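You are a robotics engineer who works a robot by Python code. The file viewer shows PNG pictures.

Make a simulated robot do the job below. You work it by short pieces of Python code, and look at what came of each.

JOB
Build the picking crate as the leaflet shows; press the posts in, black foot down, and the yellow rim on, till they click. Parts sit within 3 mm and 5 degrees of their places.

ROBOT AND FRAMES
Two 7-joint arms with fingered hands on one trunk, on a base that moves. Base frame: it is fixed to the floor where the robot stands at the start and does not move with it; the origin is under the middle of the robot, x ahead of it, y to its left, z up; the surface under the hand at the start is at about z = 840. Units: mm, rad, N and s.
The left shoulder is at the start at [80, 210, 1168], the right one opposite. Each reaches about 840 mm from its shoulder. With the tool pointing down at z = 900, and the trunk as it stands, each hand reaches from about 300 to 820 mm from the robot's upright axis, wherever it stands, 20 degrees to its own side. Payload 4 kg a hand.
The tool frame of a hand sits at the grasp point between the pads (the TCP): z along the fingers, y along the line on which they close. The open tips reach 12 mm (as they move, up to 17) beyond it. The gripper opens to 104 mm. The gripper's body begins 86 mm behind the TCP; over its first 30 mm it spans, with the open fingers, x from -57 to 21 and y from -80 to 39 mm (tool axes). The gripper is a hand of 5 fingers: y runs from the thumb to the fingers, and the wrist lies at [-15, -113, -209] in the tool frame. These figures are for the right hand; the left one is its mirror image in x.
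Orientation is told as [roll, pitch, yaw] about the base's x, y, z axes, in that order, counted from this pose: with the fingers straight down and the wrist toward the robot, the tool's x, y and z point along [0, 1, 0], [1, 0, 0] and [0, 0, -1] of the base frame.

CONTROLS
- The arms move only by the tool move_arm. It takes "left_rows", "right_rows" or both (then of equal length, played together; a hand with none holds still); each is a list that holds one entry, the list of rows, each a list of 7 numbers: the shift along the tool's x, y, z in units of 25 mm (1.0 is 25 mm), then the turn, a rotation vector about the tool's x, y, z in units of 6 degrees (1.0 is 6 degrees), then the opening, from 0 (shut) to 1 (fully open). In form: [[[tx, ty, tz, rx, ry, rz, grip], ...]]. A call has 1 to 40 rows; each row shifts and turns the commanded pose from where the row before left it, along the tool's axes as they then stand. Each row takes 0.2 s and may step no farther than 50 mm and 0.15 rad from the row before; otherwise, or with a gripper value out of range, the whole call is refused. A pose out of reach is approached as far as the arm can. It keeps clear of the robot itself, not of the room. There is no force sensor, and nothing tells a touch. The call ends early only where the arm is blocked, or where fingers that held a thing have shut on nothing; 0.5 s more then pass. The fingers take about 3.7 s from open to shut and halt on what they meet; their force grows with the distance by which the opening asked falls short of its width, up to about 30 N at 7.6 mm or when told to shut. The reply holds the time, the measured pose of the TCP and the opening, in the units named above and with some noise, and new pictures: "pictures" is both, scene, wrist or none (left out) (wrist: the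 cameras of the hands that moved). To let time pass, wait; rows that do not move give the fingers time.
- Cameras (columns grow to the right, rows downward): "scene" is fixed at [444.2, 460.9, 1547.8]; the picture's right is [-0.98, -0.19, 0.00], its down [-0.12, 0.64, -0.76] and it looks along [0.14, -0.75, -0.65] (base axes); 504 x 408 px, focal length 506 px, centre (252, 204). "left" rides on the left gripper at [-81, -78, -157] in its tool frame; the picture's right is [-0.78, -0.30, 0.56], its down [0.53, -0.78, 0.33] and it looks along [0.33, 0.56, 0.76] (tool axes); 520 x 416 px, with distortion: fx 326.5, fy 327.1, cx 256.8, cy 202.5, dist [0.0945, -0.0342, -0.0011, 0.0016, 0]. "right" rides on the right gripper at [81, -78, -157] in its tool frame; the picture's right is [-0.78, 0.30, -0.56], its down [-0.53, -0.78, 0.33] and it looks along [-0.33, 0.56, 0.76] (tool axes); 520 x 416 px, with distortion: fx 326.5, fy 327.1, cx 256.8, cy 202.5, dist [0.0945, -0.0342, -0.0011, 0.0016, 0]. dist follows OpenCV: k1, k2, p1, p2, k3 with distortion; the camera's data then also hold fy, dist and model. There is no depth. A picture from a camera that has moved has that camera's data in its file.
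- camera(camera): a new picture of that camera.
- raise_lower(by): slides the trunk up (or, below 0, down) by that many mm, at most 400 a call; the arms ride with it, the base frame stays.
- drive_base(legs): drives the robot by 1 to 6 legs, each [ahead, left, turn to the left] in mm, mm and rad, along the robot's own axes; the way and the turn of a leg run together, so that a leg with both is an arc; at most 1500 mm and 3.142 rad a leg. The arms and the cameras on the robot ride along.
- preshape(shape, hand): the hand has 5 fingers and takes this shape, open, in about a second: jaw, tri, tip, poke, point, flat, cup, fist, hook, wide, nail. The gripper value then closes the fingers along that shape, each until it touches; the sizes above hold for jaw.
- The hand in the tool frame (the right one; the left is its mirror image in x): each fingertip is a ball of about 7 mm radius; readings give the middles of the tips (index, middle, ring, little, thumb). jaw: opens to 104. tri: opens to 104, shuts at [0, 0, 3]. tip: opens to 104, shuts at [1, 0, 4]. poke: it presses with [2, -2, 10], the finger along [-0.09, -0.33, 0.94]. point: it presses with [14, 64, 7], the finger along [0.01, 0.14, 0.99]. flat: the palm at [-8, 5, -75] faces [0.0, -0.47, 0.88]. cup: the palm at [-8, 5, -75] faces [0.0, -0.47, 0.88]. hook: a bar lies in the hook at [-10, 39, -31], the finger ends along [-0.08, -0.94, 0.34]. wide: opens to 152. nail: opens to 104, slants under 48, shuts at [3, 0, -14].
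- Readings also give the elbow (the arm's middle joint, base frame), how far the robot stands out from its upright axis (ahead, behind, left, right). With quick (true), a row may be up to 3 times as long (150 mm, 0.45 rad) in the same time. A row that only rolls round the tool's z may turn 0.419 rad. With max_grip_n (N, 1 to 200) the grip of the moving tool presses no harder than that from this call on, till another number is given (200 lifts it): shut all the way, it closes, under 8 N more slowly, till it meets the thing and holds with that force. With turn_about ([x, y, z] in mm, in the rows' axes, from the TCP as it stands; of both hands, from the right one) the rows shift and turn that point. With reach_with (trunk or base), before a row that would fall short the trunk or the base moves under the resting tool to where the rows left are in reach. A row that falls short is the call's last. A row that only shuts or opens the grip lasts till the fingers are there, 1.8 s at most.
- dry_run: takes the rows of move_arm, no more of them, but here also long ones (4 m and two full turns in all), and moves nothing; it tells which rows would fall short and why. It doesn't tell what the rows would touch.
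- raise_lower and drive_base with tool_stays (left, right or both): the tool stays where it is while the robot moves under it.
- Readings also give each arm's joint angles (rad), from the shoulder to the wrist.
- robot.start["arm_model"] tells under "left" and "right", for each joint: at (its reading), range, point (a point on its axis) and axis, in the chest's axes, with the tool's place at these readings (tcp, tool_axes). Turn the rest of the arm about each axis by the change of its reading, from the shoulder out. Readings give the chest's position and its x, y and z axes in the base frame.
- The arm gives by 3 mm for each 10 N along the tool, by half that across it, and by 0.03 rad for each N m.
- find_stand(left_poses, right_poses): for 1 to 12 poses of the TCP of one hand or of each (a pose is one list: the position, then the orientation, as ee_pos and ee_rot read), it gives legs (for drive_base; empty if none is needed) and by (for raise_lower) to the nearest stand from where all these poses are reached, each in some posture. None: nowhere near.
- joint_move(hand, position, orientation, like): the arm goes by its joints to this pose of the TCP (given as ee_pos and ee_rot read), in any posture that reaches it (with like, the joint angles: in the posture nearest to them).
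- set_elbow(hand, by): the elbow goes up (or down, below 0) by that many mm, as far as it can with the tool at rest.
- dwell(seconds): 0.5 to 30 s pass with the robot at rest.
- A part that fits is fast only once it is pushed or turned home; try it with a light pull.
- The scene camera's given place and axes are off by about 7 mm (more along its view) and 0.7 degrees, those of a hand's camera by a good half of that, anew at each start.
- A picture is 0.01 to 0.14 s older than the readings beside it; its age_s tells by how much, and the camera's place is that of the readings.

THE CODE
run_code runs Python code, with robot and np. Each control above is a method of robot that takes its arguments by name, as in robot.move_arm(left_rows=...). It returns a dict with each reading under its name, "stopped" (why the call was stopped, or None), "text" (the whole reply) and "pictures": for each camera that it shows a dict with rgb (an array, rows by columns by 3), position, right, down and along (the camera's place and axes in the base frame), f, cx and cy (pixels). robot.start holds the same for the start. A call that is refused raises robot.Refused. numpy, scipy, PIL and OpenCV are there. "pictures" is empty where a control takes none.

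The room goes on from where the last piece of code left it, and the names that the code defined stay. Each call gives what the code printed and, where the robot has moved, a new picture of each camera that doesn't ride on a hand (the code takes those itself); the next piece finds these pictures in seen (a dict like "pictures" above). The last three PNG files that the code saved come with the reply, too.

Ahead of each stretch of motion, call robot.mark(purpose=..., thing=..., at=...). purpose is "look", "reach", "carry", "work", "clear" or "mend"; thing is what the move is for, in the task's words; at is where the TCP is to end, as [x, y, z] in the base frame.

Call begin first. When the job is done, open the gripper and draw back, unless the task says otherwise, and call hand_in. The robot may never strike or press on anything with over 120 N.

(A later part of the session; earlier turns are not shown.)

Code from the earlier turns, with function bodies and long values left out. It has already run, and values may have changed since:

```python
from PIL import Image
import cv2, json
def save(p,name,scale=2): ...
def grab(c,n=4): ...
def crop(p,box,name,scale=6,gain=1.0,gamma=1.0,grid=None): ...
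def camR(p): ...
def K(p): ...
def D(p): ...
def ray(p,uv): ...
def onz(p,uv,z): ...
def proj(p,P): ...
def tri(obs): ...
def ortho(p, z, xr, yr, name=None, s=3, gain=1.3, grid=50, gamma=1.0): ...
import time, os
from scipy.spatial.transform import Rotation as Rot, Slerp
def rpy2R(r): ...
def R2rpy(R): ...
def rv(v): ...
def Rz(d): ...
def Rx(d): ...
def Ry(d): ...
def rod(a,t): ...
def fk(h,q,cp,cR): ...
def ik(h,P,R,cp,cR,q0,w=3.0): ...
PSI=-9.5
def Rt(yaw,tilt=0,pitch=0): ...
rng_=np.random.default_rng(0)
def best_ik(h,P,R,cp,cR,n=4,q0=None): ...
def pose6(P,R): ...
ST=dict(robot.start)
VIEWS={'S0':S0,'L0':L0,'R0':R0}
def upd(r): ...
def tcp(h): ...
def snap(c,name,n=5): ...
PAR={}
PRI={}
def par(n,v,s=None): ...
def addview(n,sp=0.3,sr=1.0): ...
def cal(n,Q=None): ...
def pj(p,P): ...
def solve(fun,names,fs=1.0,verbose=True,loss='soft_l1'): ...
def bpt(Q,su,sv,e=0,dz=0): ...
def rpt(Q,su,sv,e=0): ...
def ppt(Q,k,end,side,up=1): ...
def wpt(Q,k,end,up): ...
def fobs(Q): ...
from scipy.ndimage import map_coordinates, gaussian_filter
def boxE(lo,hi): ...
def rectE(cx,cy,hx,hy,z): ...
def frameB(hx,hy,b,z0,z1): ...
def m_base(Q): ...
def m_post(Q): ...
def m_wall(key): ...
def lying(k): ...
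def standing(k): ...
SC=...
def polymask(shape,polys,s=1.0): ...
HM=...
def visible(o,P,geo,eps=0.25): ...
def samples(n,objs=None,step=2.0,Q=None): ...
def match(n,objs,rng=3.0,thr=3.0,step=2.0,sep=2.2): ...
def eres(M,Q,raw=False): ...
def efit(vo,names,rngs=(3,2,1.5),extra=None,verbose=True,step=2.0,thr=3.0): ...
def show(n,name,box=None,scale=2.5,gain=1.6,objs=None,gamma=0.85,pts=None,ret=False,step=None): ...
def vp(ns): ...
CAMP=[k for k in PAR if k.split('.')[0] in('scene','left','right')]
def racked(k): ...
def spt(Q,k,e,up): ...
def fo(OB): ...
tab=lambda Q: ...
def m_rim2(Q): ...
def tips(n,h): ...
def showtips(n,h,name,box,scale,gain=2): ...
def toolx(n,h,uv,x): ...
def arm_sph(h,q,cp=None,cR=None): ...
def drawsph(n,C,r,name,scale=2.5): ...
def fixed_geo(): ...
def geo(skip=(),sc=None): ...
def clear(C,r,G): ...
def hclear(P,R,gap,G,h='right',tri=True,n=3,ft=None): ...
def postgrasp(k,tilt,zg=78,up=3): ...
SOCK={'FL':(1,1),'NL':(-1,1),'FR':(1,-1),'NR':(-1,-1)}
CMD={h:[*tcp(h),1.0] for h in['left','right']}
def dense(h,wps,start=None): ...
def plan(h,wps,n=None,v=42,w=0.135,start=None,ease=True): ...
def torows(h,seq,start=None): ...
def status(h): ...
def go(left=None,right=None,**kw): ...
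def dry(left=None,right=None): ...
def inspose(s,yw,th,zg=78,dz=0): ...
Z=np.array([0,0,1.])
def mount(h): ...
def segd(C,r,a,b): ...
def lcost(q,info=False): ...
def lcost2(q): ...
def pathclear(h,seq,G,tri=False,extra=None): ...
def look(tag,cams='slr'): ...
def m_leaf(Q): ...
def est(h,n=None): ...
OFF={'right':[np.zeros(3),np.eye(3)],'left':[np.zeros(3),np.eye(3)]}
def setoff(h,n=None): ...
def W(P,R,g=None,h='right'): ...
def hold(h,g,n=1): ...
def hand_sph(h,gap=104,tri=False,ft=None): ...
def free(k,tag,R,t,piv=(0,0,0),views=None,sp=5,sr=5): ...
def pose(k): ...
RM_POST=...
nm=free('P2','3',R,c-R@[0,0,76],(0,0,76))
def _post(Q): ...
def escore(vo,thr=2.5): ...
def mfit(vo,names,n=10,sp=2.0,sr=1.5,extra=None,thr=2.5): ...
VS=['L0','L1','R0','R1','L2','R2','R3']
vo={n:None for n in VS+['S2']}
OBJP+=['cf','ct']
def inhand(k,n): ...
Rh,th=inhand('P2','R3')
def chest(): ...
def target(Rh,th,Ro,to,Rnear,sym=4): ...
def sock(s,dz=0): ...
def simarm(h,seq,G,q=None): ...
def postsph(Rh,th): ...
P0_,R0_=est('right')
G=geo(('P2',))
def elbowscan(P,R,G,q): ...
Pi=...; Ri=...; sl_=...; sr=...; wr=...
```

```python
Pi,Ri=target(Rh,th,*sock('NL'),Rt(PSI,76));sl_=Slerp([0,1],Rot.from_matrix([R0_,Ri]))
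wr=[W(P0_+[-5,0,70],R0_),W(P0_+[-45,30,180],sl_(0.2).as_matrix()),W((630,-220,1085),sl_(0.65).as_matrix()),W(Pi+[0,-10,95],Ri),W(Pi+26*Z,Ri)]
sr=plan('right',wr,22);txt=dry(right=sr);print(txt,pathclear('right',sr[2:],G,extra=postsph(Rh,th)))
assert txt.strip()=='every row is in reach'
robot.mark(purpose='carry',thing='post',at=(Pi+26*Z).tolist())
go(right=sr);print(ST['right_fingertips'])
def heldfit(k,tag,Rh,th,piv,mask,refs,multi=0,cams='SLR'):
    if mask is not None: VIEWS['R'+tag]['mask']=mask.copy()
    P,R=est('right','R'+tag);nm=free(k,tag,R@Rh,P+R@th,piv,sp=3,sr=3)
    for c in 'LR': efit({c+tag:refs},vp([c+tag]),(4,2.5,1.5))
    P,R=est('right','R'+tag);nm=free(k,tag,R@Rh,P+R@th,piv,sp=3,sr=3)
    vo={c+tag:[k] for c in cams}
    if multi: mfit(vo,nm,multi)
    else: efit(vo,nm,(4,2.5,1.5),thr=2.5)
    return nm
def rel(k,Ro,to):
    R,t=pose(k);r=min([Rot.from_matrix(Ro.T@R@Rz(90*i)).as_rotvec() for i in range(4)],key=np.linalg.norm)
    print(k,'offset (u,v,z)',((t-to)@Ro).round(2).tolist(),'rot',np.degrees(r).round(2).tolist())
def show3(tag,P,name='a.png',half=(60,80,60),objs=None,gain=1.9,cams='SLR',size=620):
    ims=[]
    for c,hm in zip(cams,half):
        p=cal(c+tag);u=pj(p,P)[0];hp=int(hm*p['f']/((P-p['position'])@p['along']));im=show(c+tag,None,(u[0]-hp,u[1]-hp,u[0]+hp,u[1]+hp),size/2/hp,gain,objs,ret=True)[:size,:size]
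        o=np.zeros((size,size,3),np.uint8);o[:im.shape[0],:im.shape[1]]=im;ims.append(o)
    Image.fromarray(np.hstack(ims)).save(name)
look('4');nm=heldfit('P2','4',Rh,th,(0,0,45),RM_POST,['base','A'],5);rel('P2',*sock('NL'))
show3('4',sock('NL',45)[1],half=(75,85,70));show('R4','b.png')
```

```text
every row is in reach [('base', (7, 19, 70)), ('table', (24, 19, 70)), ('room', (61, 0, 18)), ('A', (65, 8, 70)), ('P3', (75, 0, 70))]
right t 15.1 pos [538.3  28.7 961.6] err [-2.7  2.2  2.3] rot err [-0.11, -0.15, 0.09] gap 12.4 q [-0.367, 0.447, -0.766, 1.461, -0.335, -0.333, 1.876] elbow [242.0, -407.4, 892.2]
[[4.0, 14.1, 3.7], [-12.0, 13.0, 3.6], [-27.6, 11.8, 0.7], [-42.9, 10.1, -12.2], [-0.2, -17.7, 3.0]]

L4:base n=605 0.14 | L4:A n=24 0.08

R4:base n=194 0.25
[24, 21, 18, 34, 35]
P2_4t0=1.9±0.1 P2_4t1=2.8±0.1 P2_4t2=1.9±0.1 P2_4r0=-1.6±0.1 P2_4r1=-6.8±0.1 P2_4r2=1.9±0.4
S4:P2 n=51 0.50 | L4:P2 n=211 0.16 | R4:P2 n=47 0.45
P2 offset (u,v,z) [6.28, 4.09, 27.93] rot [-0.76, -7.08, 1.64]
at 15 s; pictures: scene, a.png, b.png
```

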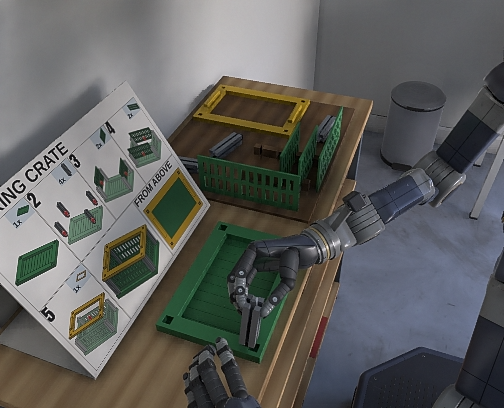

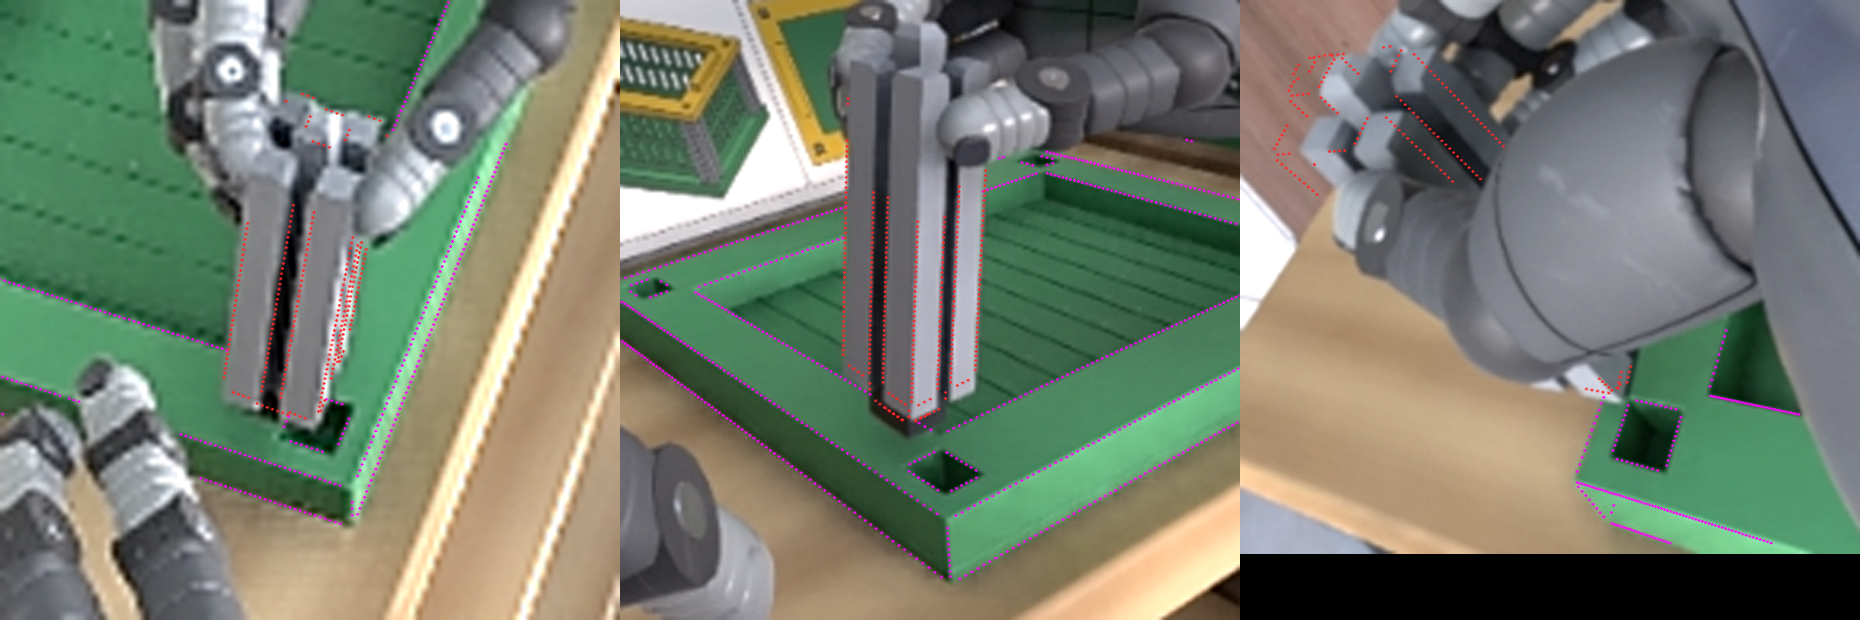

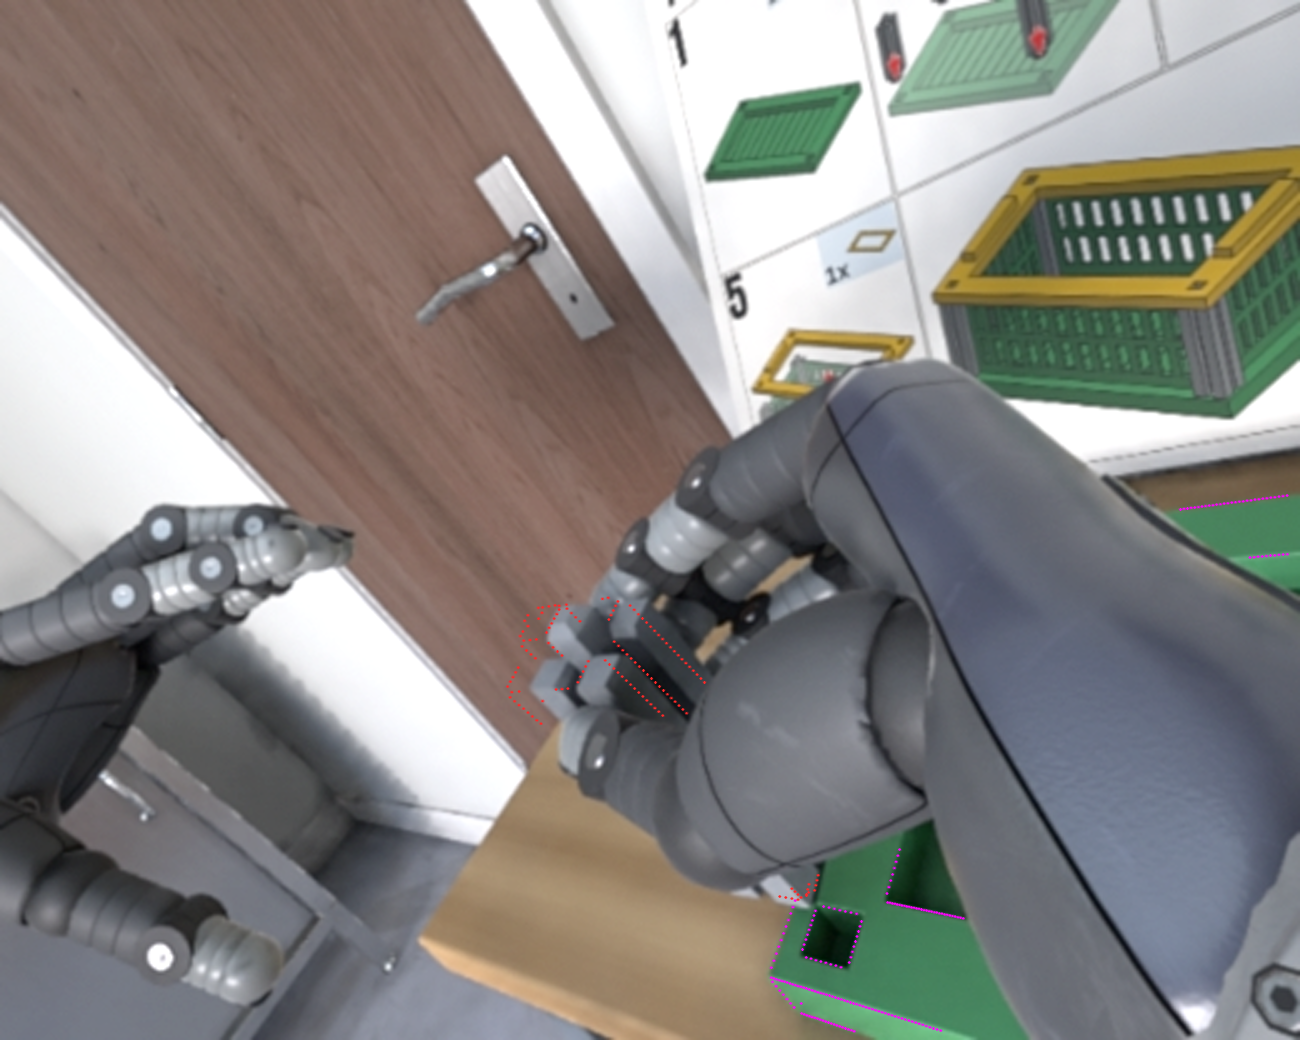

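```python
def sphvis(o,P,C,r):
    d=P-o;L=np.linalg.norm(d,axis=1);d=d/L[:,None];c=C-o;tc=d@c.T;d2=(c**2).sum(1)[None]-tc**2
    return ~((d2<r[None]**2)&(tc>0)&(tc-np.sqrt(np.maximum(r[None]**2-d2,0))<L[:,None])).any(1)
_samples0=samples
def samples(n,objs=None,step=2.0,Q=None):
    out=_samples0(n,objs,step,Q);s=VIEWS[n].get('sph')
    if s is None: return out
    o=cal(n)['position'];res={}
    for k,d in out.items():
        m,pf=VIEWS[n]['sc'][k];E=np.array(m(PAR)[0],float);R,t=pf(PAR);P=(E[d['ei'],0]*(1-d['s'][:,None])+E[d['ei'],1]*d['s'][:,None])@R.T+t
        ok=sphvis(o,P,*s)
        if ok.any(): res[k]={a:b[ok] for a,b in d.items()}
    return res
RBODY=polymask((416,520),[[(1300,590),(1110,465),(940,350),(840,355),(795,440),(815,540),(860,585),(750,610),(680,710),(650,820),(670,890),(760,900),(920,835),(1030,1040),(1300,1040)]],2.5)
def setocc(n):
    v=VIEWS[n];cn=v['cam'];s=v['st'];Cs=[];rs=[]
    v['mask']={'left':HM['left'],'right':RBODY,'scene':polymask((408,504),[])}[cn].copy()
    for h in['left','right']:
        if cn=='left'==h: continue
        C,r=hand_sph(h,ft=s[h+'_fingertips'])
        if cn==h: C,r=C[15:],r[15:]
        Cs.append(C@rpy2R(s[h+'_ee_rot']).T+s[h+'_ee_pos']);rs.append(r+1)
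        if cn!=h: C,r=arm_sph(h,s[h+'_joint angles'],np.array(s['chest position']),np.array(s['chest axes']).T);Cs.append(C);rs.append(r)
    v['sph']=(np.vstack(Cs),np.concatenate(rs))
def look(tag,cams='slr'):
    for c in cams:
        cn={'s':'scene','l':'left','r':'right'}[c];n=c.upper()+tag;v=snap(cn,n);v['sc']=dict(SC);v['cmd']={h:list(CMD[h]) for h in CMD};addview(n,0.9,1.2);setocc(n)
def cem(k,views,names,sp=3,sr=3,it=14,N=250):
    x=np.array([PAR[a] for a in names]);Cv=np.diag(np.array([sp if a[-2]=='t' else sr for a in names],float)**2);GI={}
    for i in range(it):
        sg=[2.0,1.3,0.8][min(2,i*3//it)];dat=[];PAR.update(zip(names,x))
        for n in views:
            s=samples(n,[k],2.5).get(k)
            if s is None: continue
            if(n,sg) not in GI:
                im=gaussian_filter(VIEWS[n]['rgb'].astype(np.float32),(sg,sg,0));GI[n,sg]=(np.gradient(im,axis=1)*sg,np.gradient(im,axis=0)*sg)
            m,pf=VIEWS[n]['sc'][k];E=np.array(m(PAR)[0],float);w=1/np.sqrt(1+np.bincount(s['ei'])[s['ei']]/3.)
            dat.append((cal(n),E[s['ei'],0]*(1-s['s'][:,None])+E[s['ei'],1]*s['s'][:,None],s['nr'],w,GI[n,sg]))
        X=rng_.multivariate_normal(x,Cv,N);X[0]=x;Q=dict(PAR);T=[]
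        for y in X: Q.update(zip(names,y));T.append(pf(Q))
        Rs=np.array([a for a,b in T]);ts=np.array([b for a,b in T]);sc=np.zeros(N)
        for p,Pl,nr,w,(gx,gy) in dat:
            uv=pj(p,(np.einsum('nij,mj->nmi',Rs,Pl)+ts[:,None]).reshape(-1,3)).reshape(N,-1,2).astype(np.float32)
            g=cv2.remap(gx,uv[...,0],uv[...,1],cv2.INTER_LINEAR)*nr[None,:,0,None]+cv2.remap(gy,uv[...,0],uv[...,1],cv2.INTER_LINEAR)*nr[None,:,1,None]
            g=np.sqrt((g**2).mean(2));sc+=(g/(g+6)*w).sum(1)
        el=X[np.argsort(-sc)[:N//10]];d=el-x;x=el.mean(0);Cv=0.25*Cv+0.75*(d.T@d/len(d))
    PAR.update(zip(names,x));return sc.max(),x
def cfit(k,views,names,tries=3,extra=None,**kw):
    x0=[PAR[a] for a in names];rs=[]
    for i in range(tries): PAR.update(zip(names,x0));rs.append(cem(k,views,names,**kw))
    print('cem',[round(a) for a,b in rs]);PAR.update(zip(names,max(rs,key=lambda a:a[0])[1]))
    return efit({n:[k] for n in views},names,(1.5,1.2),thr=2.5,extra=extra)
for c in'SLR': setocc(c+'4')
VIEWS['R4']['mask']=RM_POST;VIEWS['R4']['sph']=None
for a in nm: PRI[a]=(0,8)
t=time.time();cfit('P2',['S4','L4','R4'],nm);rel('P2',*sock('NL'));print(time.time()-t)
VS+=['L4','R4'];vo.update({'L4':['base','P2'],'R4':['base','P2'],'S4':['P2']});HP=list(nm)
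M=efit(vo,OBJP+CAMP+vp(VS)+HP,(1.5,),extra=tab);rel('P2',*sock('NL'));print(time.time()-t)
show3('4',sock('NL',55)[1],half=(75,85,80))
```

```text
cem [123, 123, 123]
P2_4t0=3.5±0.0 P2_4t1=1.2±0.1 P2_4t2=-2.1±0.1 P2_4r0=0.8±0.1 P2_4r1=-5.0±0.1 P2_4r2=2.5±0.3
S4:P2 n=63 0.17 | L4:P2 n=337 0.11 | R4:P2 n=100 0.24
P2 offset (u,v,z) [6.39, 4.44, 23.79] rot [1.35, -4.91, 2.23]
1.8284788131713867
bx=591.9±1.2 by=-97.3±0.6 byaw=-9.3±0.1 bz=857.3±0.7 su=150.1±0.2 sv=230.1±0.2 bb=14.6±0.1 rx=675.4±1.4 ry=-672.4±0.8 ryaw=80.4±0.1 rb=15.0±0.1 zb=848.4±0.7 W=24.2±0.0 L=91.4±0.1 P1x=834.7±1.3 P1y=-407.1±0.7 P1a=176.0±0.1 P2x=768.0±1.4 P2y=-549.7±0.7 P2a=77.9±0.1 P3x=682.8±1.3 P3y=-529.1±0.7 P3a=64.1±0.1 P4x=467.1±1.4 P4y=-646.8±0.8 P4a=73.6±0.1 Ax=616.6±1.3 Ay=-322.8±0.6 Aa=-8.7±0.1 Bx=461.8±1.3 By=-479.2±0.8 Ba=81.5±0.1 LL=217.2±0.5 LH=90.4±0.4 bh=17.5±0.1 bi=12.0±0.1 hs=14.5±0.1 rh=11.5±0.2 rs=9.9±0.2 g=4.9±0.0 fs=14.0±0.2 fl=11.9±0.4 ts=9.3±0.0 tl=10.0±0.1 wt=4.2±0.1 SL=137.1±0.4 Cx=505.5±1.3 Cy=-425.7±0.8 Ca=80.6±0.2 Dx=545.2±1.3 Dy=-432.5±0.7 Da=80.7±0.1 rackz=-0.0±0.4 Cl=0.1±0.1 Dl=-0.0±0.2 ri=12.1±0.1 cf=2.0±0.3 ct=2.2±0.1 scene.t0=-2.6±1.6 scene.r0=-16.0±0.9 scene.t1=4.4±1.2 scene.r1=-10.3±1.1 scene.t2=1.7±2.0 scene.r2=6.5±1.1 scene.f=0.1±1.7 left.t0=4.0±1.1 left.r0=-7.0±1.0 left.t1=-0.6±1.0 left.r1=0.3±1.2 left.t2=4.8±1.0 left.r2=-1.0±0.9 left.f=0.5±1.4 right.t0=1.5±0.8 right.r0=3.4±1.1 right.t1=-0.3±1.3 right.r1=3.9±1.0 right.t2=-1.5±0.8 right.r2=-1.7±1.0 right.f=0.7±1.4 P2_4t0=2.4±1.2 P2_4t1=0.4±0.7 P2_4t2=-2.4±0.7 P2_4r0=0.8±0.1 P2_4r1=-5.1±0.1 P2_4r2=2.4±0.3
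L0:base n=446 0.14 | L1:base n=172 0.14 | L1:rim n=150 0.14 | L1:P1 n=88 0.13 | L1:P2 n=181 0.10 | L1:P3 n=230 0.09 | L1:A n=262 0.12 | L1:C n=10 0.05 | L1:D n=31 0.06 | R0:base n=272 0.22 | R0:rim n=26 0.08 | R0:P1 n=56 0.18 | R0:P2 n=96 0.14 | R0:P3 n=80 0.11 | R0:A n=238 0.15 | R0:B n=170 0.12 | R0:C n=136 0.13 | R0:D n=56 0.16 | R1:rim n=535 0.18 | R1:P2 n=50 0.10 | R1:P3 n=181 0.14 | R1:P4 n=219 0.13 | R1:B n=181 0.11 | R1:D n=83 0.11 | L2:base n=665 0.14 | L2:P1 n=1 0.21 | L2:A n=64 0.11 | L2:D n=4 0.27 | R2:rim n=135 0.12 | R2:P1 n=431 0.11 | R2:P2 n=188 0.12 | R2:P3 n=182 0.15 | R3:rim n=110 0.08 | R3:P1 n=550 0.12 | R3:P3 n=113 0.15 | S2:base n=403 0.13 | S2:rim n=251 0.15 | S2:P1 n=16 0.14 | S2:P2 n=29 0.14 | S2:P3 n=40 0.14 | S2:P4 n=12 0.22 | S2:A n=48 0.17 | S2:B n=35 0.11 | S2:C n=27 0.17 | S2:D n=21 0.23 | L4:base n=609 0.13 | L4:P2 n=332 0.11 | R4:base n=204 0.27 | R4:P2 n=104 0.21 | S4:P2 n=63 0.19
P2 offset (u,v,z) [6.32, 4.46, 23.82] rot [1.37, -4.95, 2.05]
10.479570388793945
at 15 s; pictures: a.png
```

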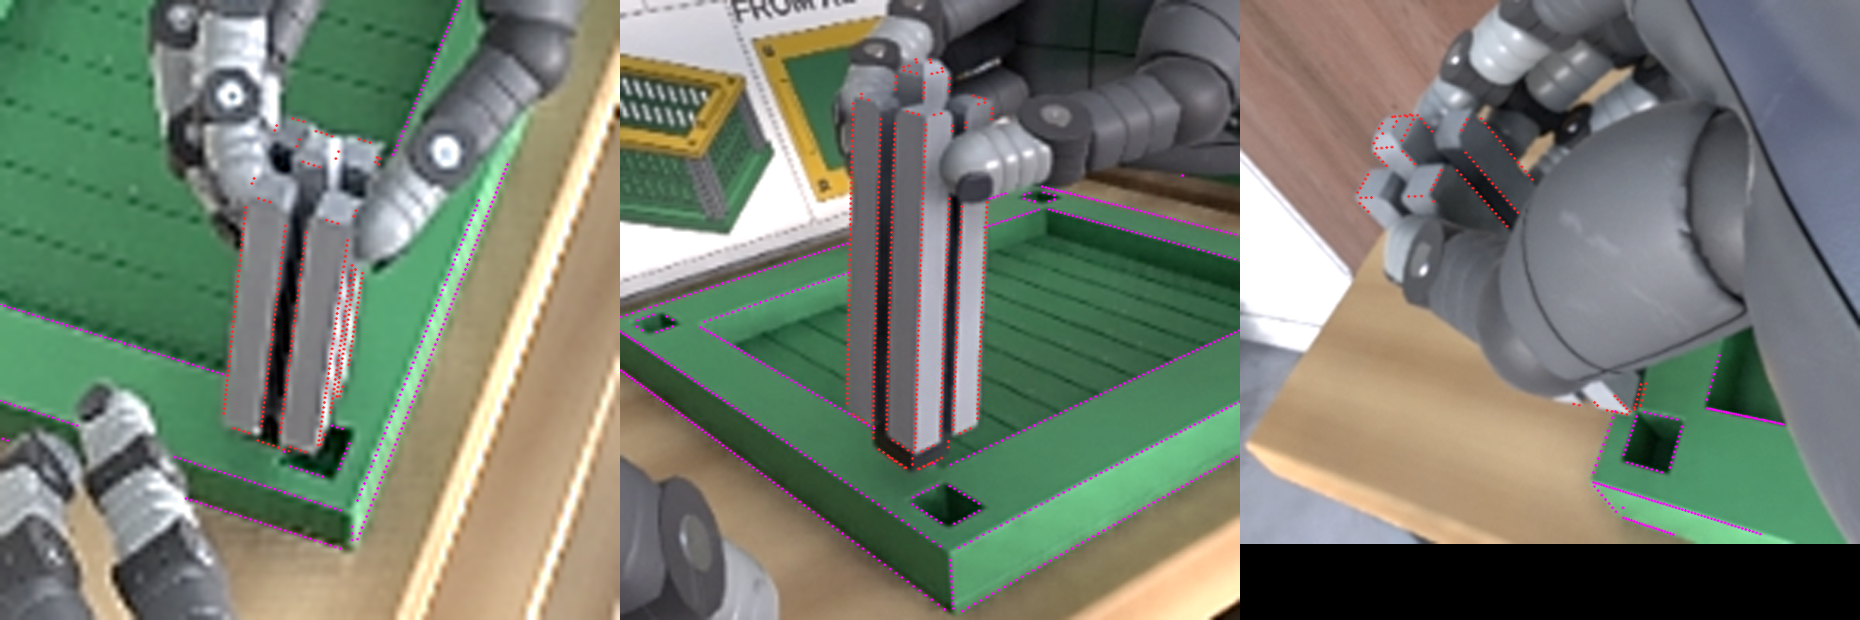

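```python
def corr(k,Ro,to,sym=4,h='right'):
    R,t=pose(k);dR=min([Ro@Rz(360/sym*i)@R.T for i in range(sym)],key=lambda M:Rot.from_matrix(M).magnitude())
    Pa=CMD[h][0]+OFF[h][0];return to+dR@(Pa-t)-OFF[h][0],dR@CMD[h][1]
def heldfit(k,tag,Rh,th,piv,refs,mask=None,cams='SLR',sp=3,sr=3):
    if mask is not None: VIEWS['R'+tag]['mask']=mask.copy();VIEWS['R'+tag]['sph']=None
    P,R=est('right','R'+tag);nm=free(k,tag,R@Rh,P+R@th,piv)
    for c in cams:
        if c!='S': efit({c+tag:refs},vp([c+tag]),(4,2.5,1.5))
    P,R=est('right','R'+tag);nm=free(k,tag,R@Rh,P+R@th,piv,sp=6,sr=6)
    cfit(k,[c+tag for c in cams],nm,sp=sp,sr=sr);return nm
setoff('right','R4');Rh,th=inhand('P2','R4')
P,R=corr('P2',*sock('NL',14))
robot.mark(purpose='carry',thing='post',at=P.tolist())
go(right=plan('right',[(P,R,None)],3));print(ST['right_fingertips'])
look('5');nm=heldfit('P2','5',Rh,th,(0,0,45),['base','A'],RM_POST,sp=1.5,sr=1.5);rel('P2',*sock('NL'))
show3('5',sock('NL',35)[1],half=(60,60,60))
```

```text
off [-2.3  2.1  2. ] [-0.14, -0.11, 0.1]
right t 16.0 pos [539.   25.6 952.9] err [-2.1  1.6  3.3] rot err [-0.09, 0.07, 0.22] gap 12.4 q [-0.38, 0.445, -0.759, 1.48, -0.29, -0.433, 1.89] elbow [241.0, -407.3, 891.3]
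[[12.2, 10.8, 3.2], [-10.2, 13.0, 4.3], [-27.6, 12.2, 1.0], [-42.9, 10.1, -12.2], [-2.0, -19.7, 2.8]]

L5:base n=568 0.12 | L5:A n=16 0.12

R5:base n=283 0.24
cem [113, 111, 113]
P2_5t0=3.0±0.1 P2_5t1=0.6±0.1 P2_5t2=0.0±0.1 P2_5r0=1.1±0.1 P2_5r1=-9.7±0.1 P2_5r2=0.6±0.3
S5:P2 n=63 0.19 | L5:P2 n=324 0.10 | R5:P2 n=86 0.28
P2 offset (u,v,z) [10.49, 3.06, 15.11] rot [2.67, -9.17, 0.66]
at 16 s; pictures: scene, a.png
```

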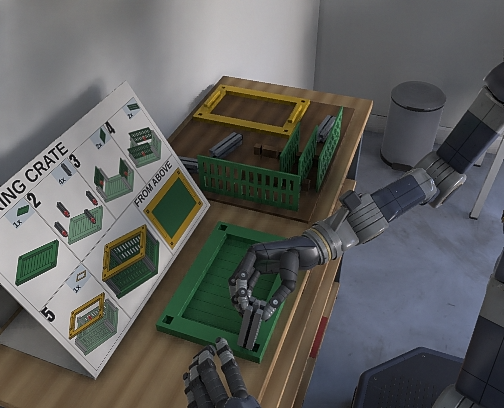

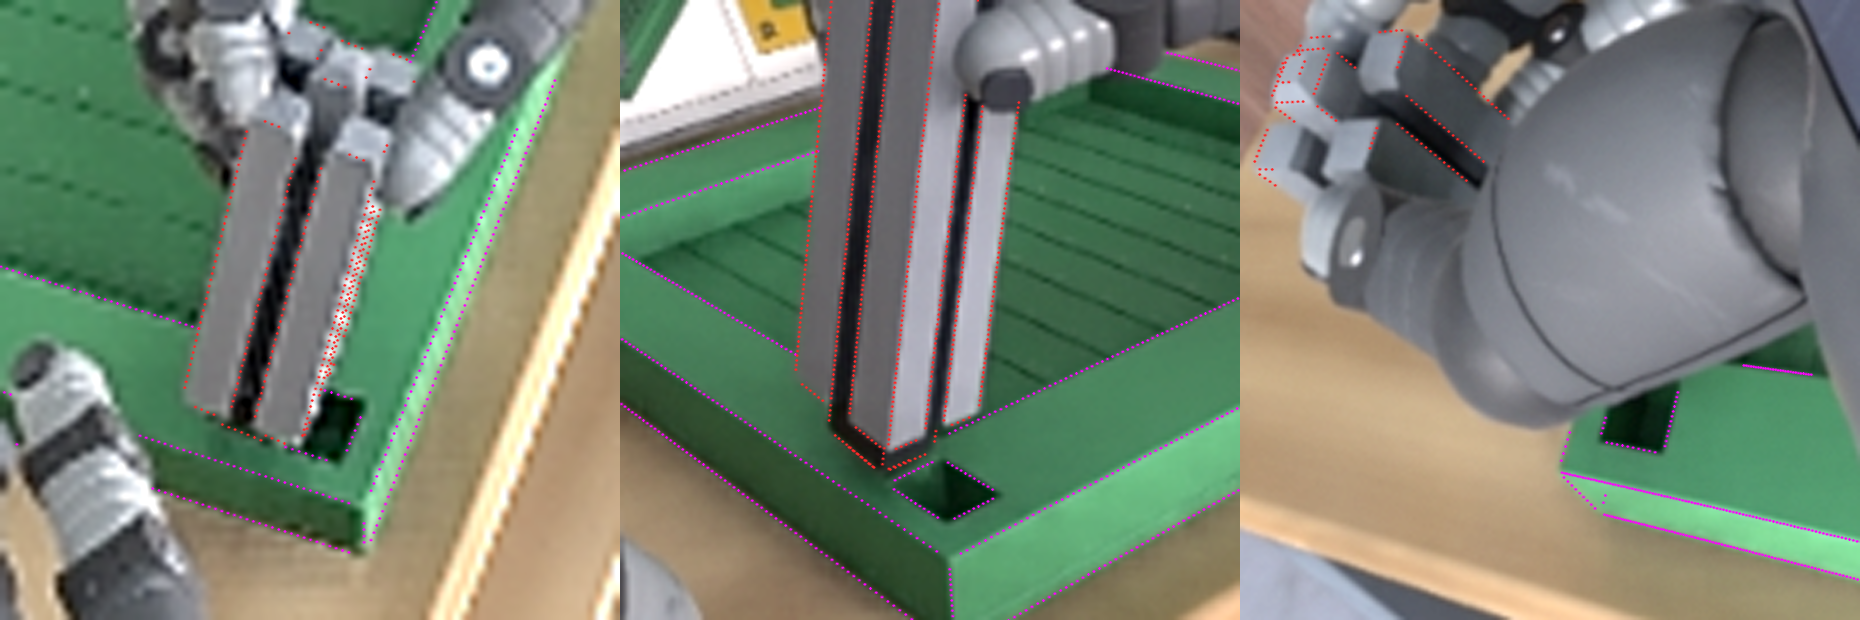

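```python
for i in range(2):
    upd(robot.dwell(seconds=0.5));print(ST['time_s'],ST['right_finger_gap'],ST['right_fingertips'],ST['right_ee_pos'])
Rh,th=inhand('P2','R5')
look('6');nm=heldfit('P2','6',Rh,th,(0,0,75),['base','A'],RM_POST,sp=1.5,sr=4);rel('P2',*sock('NL'))
show3('6',sock('NL',85)[1],half=(55,55,55),objs=[])
```

```text
16.5 12.6 [[4.8, 13.0, 3.5], [-10.8, 12.6, 3.5], [-27.2, 10.9, 0.1], [-42.9, 10.1, -12.2], [-2.0, -19.7, 2.8]] [539.1, 25.6, 953.3]
17.0 12.2 [[10.6, 11.7, 4.3], [-10.8, 12.6, 3.5], [-27.0, 11.6, 0.0], [-42.9, 10.1, -12.2], [-1.3, -20.6, 2.8]] [539.1, 25.6, 953.3]

L6:base n=585 0.12 | L6:A n=17 0.11

R6:base n=287 0.24
cem [112, 112, 112]
P2_6t0=0.4±0.0 P2_6t1=-0.1±0.1 P2_6t2=0.1±0.1 P2_6r0=-2.4±0.1 P2_6r1=2.7±0.1 P2_6r2=-1.3±0.3
S6:P2 n=59 0.22 | L6:P2 n=316 0.11 | R6:P2 n=97 0.27
P2 offset (u,v,z) [8.01, -0.78, 14.99] rot [-0.2, -6.97, -0.43]
at 17 s; pictures: scene, a.png
```

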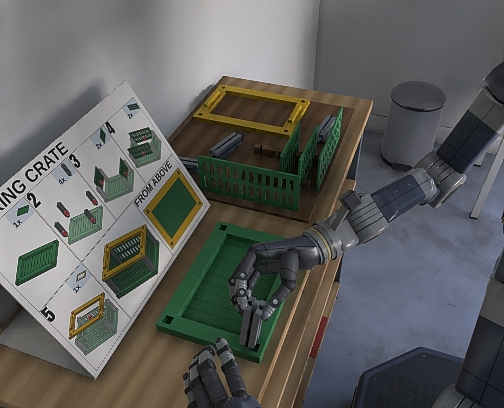

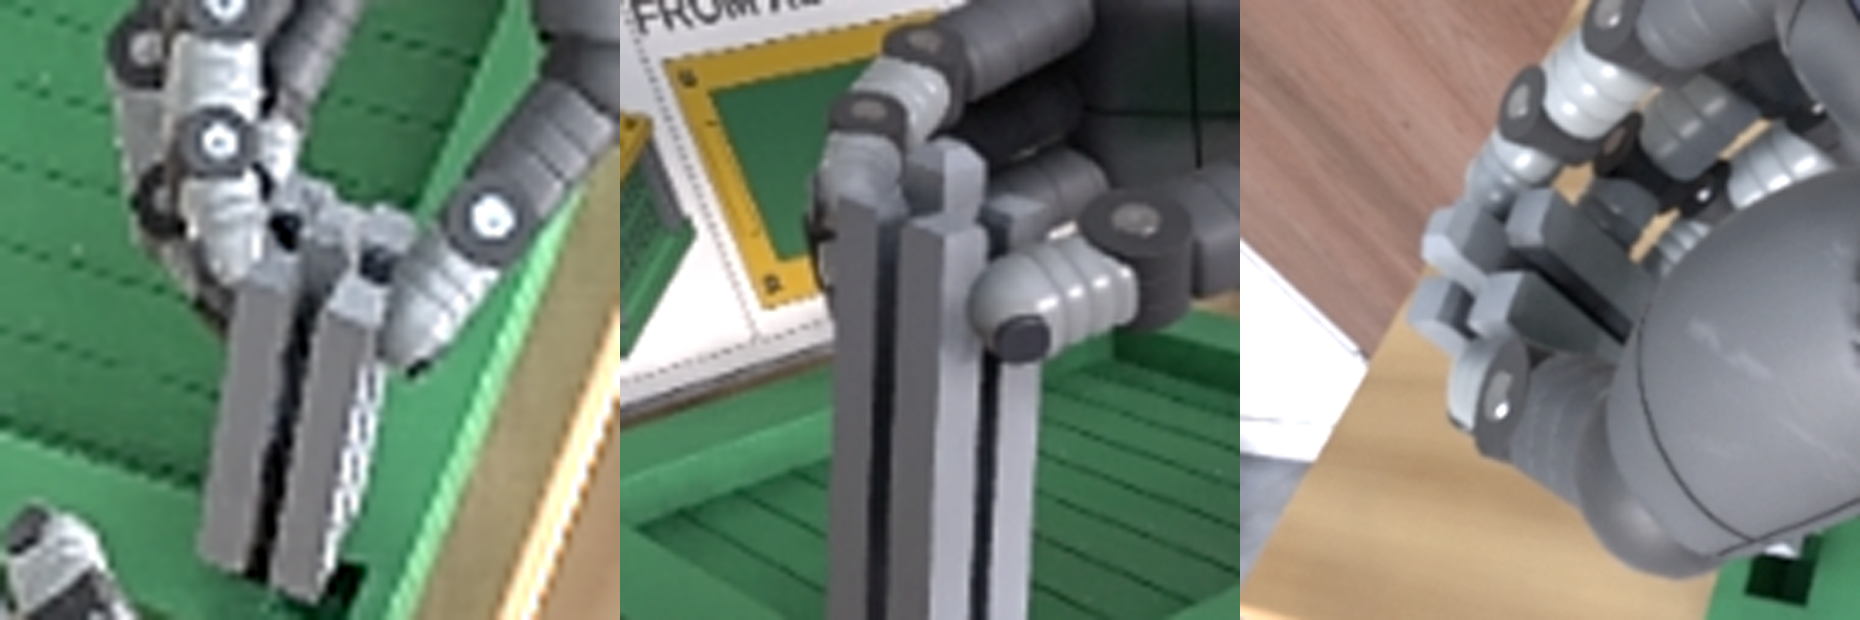

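```python
robot.mark(purpose='carry',thing='post',at=CMD['right'][0].tolist())
go(right=hold('right',0),max_grip_n=12);print(ST['right_fingertips'])
Rh,th=inhand('P2','R6')
import io,contextlib
def quiet(f,*a,**k):
    with contextlib.redirect_stdout(io.StringIO()): return f(*a,**k)
for tag in['7','8','9']:
    if tag!='7': upd(robot.dwell(seconds=0.5));print(ST['time_s'],ST['right_finger_gap'],ST['right_fingertips'],ST['right_ee_pos'])
    look(tag);nm=quiet(heldfit,'P2',tag,Rh,th,(0,0,75),['base','A'],RM_POST,sp=1.5,sr=4);rel('P2',*sock('NL'));Rh,th=inhand('P2','R'+tag)
show3('9',sock('NL',55)[1],half=(75,85,80))
```

```text
right t 17.6 pos [539.1  25.6 953.2] err [-2.   1.6  3.6] rot err [-0.29, -0.07, 0.09] gap 14.2 q [-0.38, 0.447, -0.759, 1.48, -0.29, -0.435, 1.89] elbow [244.4, -407.7, 890.5]
[[5.1, 13.7, 4.4], [-10.8, 12.6, 3.5], [-27.2, 9.2, -1.1], [-42.9, 10.1, -12.2], [1.0, -18.5, 2.6]]
P2 offset (u,v,z) [-3.41, -5.37, 14.3] rot [-3.5, 2.07, -2.38]
18.1 15.0 [[5.4, 14.3, 3.9], [-10.8, 13.1, 3.7], [-27.6, 10.2, -0.5], [-42.9, 10.1, -12.2], [1.0, -19.2, 2.4]] [539.1, 25.6, 953.2]
P2 offset (u,v,z) [-1.24, -4.05, 14.02] rot [-2.8, 0.6, -2.13]
18.6 15.1 [[6.0, 14.0, 3.9], [-10.8, 13.1, 3.7], [-27.6, 10.2, -0.5], [-42.9, 10.1, -12.2], [1.0, -19.2, 2.4]] [539.1, 25.6, 953.2]
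P2 offset (u,v,z) [-0.86, -3.98, 14.07] rot [-2.73, 0.29, -2.16]
at 19 s; pictures: scene, a.png
```

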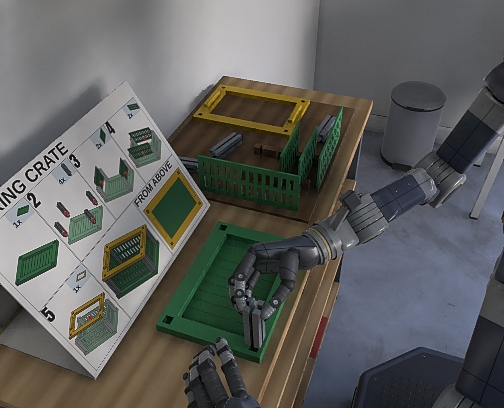

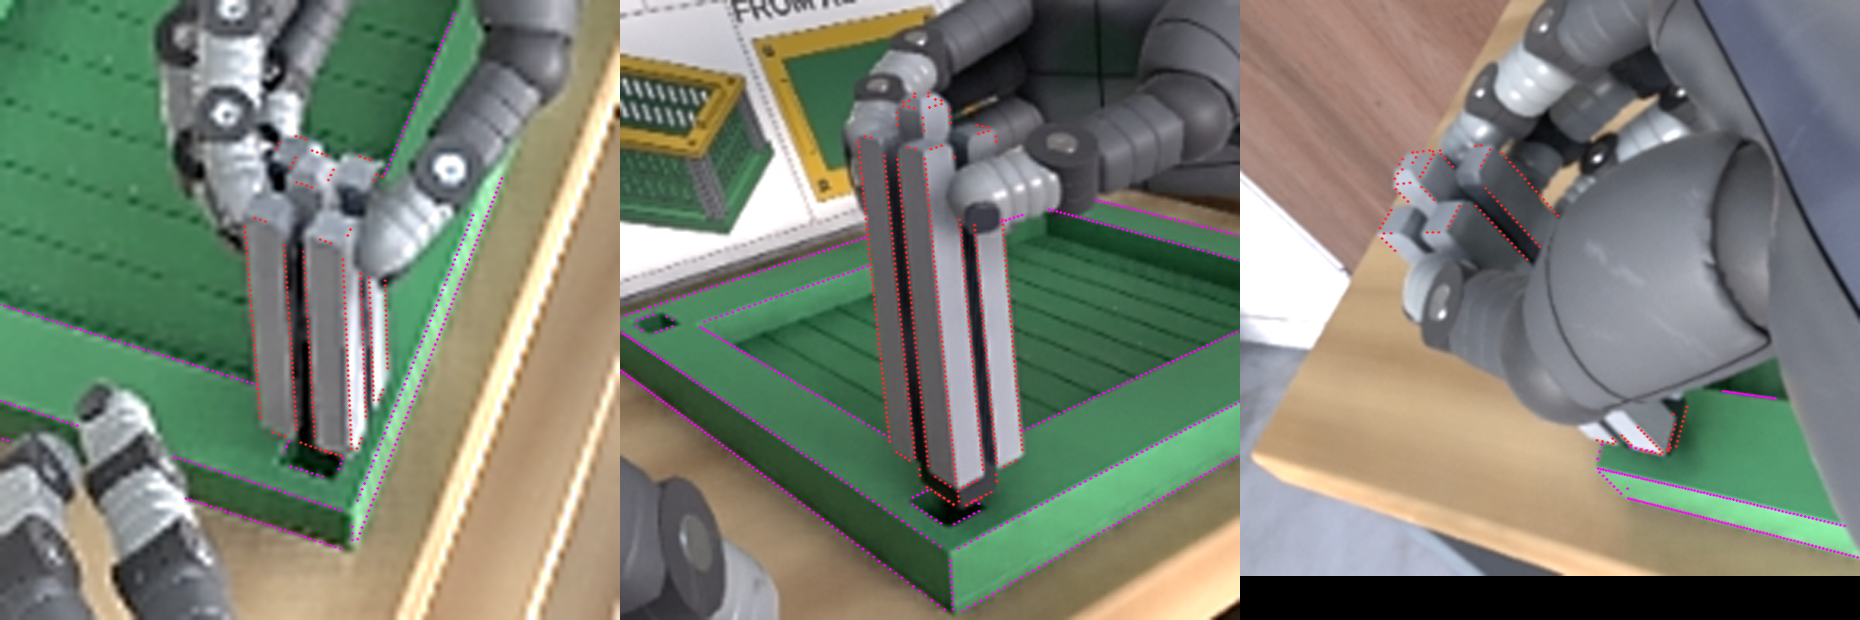

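```python
P,R=corr('P2',*sock('NL',12.3))
go(right=plan('right',[(P,R,None)],2));print(ST['right_fingertips'])
look('10');nm=quiet(heldfit,'P2','10',Rh,th,(0,0,75),['base','A'],RM_POST,sp=1.5,sr=2);rel('P2',*sock('NL'));Rh,th=inhand('P2','R10')
show3('10',sock('NL',25)[1],half=(50,50,50))
```

```text
right t 19.2 pos [539.3  24.7 950.7] err [-2.3  0.5  2.8] rot err [0.21, 0.15, -0.15] gap 15.2 q [-0.354, 0.431, -0.763, 1.449, -0.269, -0.325, 1.89] elbow [238.2, -410.4, 887.1]
[[6.0, 14.0, 3.9], [-10.8, 13.1, 3.7], [-27.5, 11.5, -1.4], [-42.9, 10.1, -12.2], [1.0, -19.2, 2.4]]
P2 offset (u,v,z) [1.2, -0.7, 11.72] rot [0.23, -0.6, -0.1]
at 19 s; pictures: scene, a.png
```

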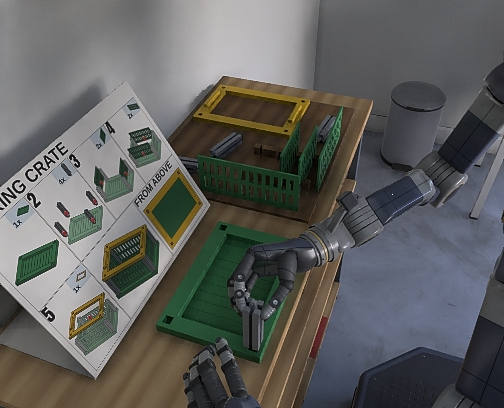

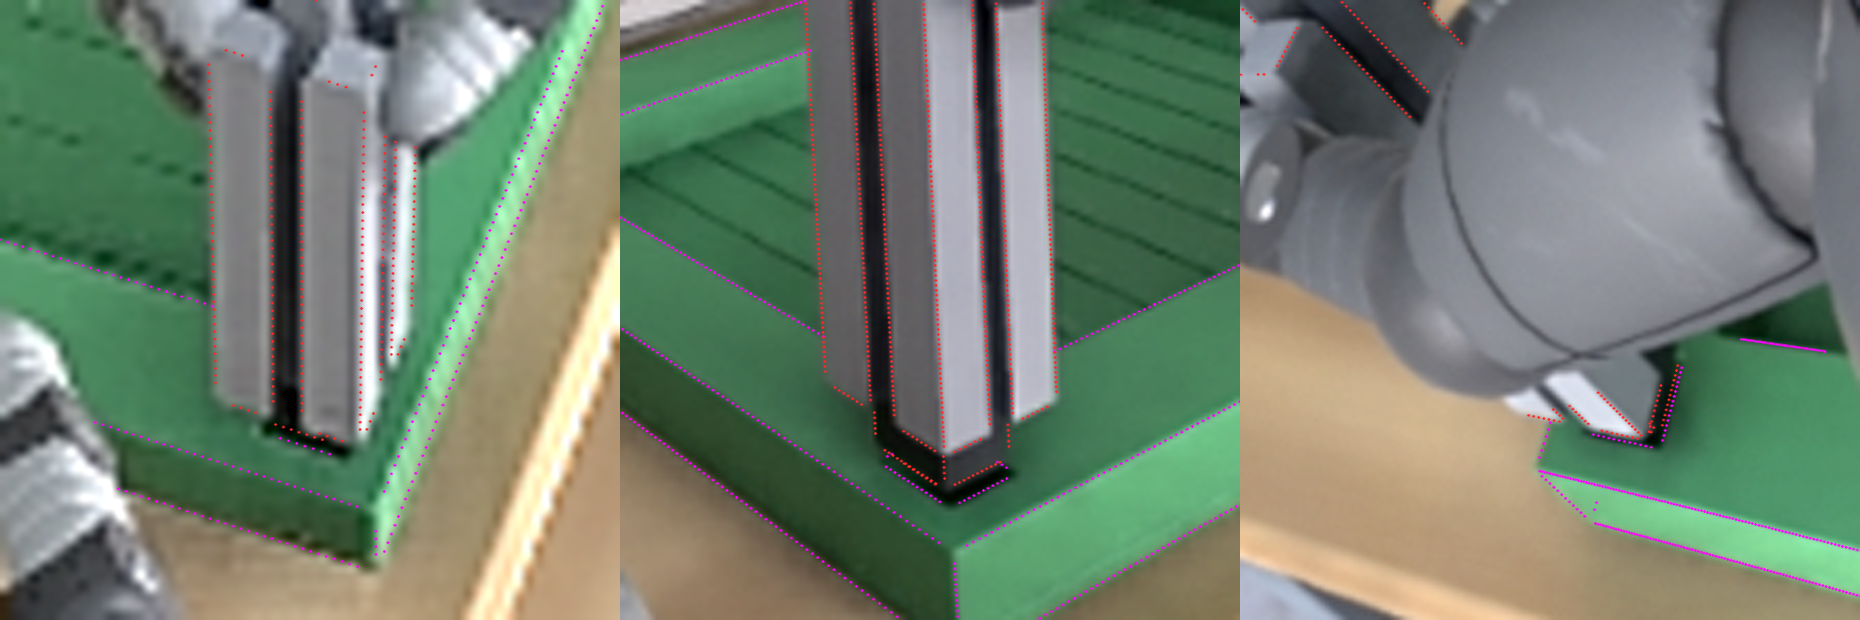

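```python
Rb=pose('base')[0]
def steps(h,ds,g=None,R=None):
    P,R0_,g0=CMD[h];return [(P+np.array(d,float),R0_ if R is None else R,g0 if g is None else g/104.) for d in ds]
lat=Rb@[-1.0,0.6,0]
robot.mark(purpose='work',thing='post',at=(CMD['right'][0]+lat-12*Z).tolist())
go(right=steps('right',[lat-z*Z for z in(1,4,7,10,12)]));print(ST['right_fingertips'])
look('11');nm=heldfit('P2','11',Rh,th,(0,0,75),['base','A'],RM_POST,sp=2.5,sr=2);rel('P2',*sock('NL'));Rh2,th2=inhand('P2','R11');print(th,th2)
show3('11',sock('NL',45)[1],half=(70,70,70));show3('11',sock('NL',10)[1],'b.png',half=(35,35,35),objs=[])
```

```text
right t 20.6 pos [538.8  25.5 939.2] err [-1.9  0.6  3.3] rot err [0.2, 0.03, -0.15] gap 15.9 q [-0.377, 0.412, -0.733, 1.422, -0.305, -0.29, 1.906] elbow [229.9, -410.1, 889.1]
[[5.8, 15.2, 4.0], [-10.8, 13.1, 3.7], [-26.3, 10.9, -0.9], [-42.9, 10.1, -12.2], [1.0, -19.2, 2.4]]

L11:base n=496 0.11 | L11:A n=2 0.13

R11:base n=275 0.37
cem [118, 118, 118]
P2_11t0=0.3±0.0 P2_11t1=-0.1±0.1 P2_11t2=0.2±0.1 P2_11r0=0.4±0.1 P2_11r1=0.7±0.1 P2_11r2=0.0±0.3
S11:P2 n=67 0.14 | L11:P2 n=342 0.11 | R11:P2 n=121 0.20
P2 offset (u,v,z) [-0.15, 0.01, 0.68] rot [0.58, 0.06, -0.06]
[-78.1 -13.1  19.4] [-77.8 -13.8  19.7]
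at 21 s; pictures: scene, a.png, b.png
```

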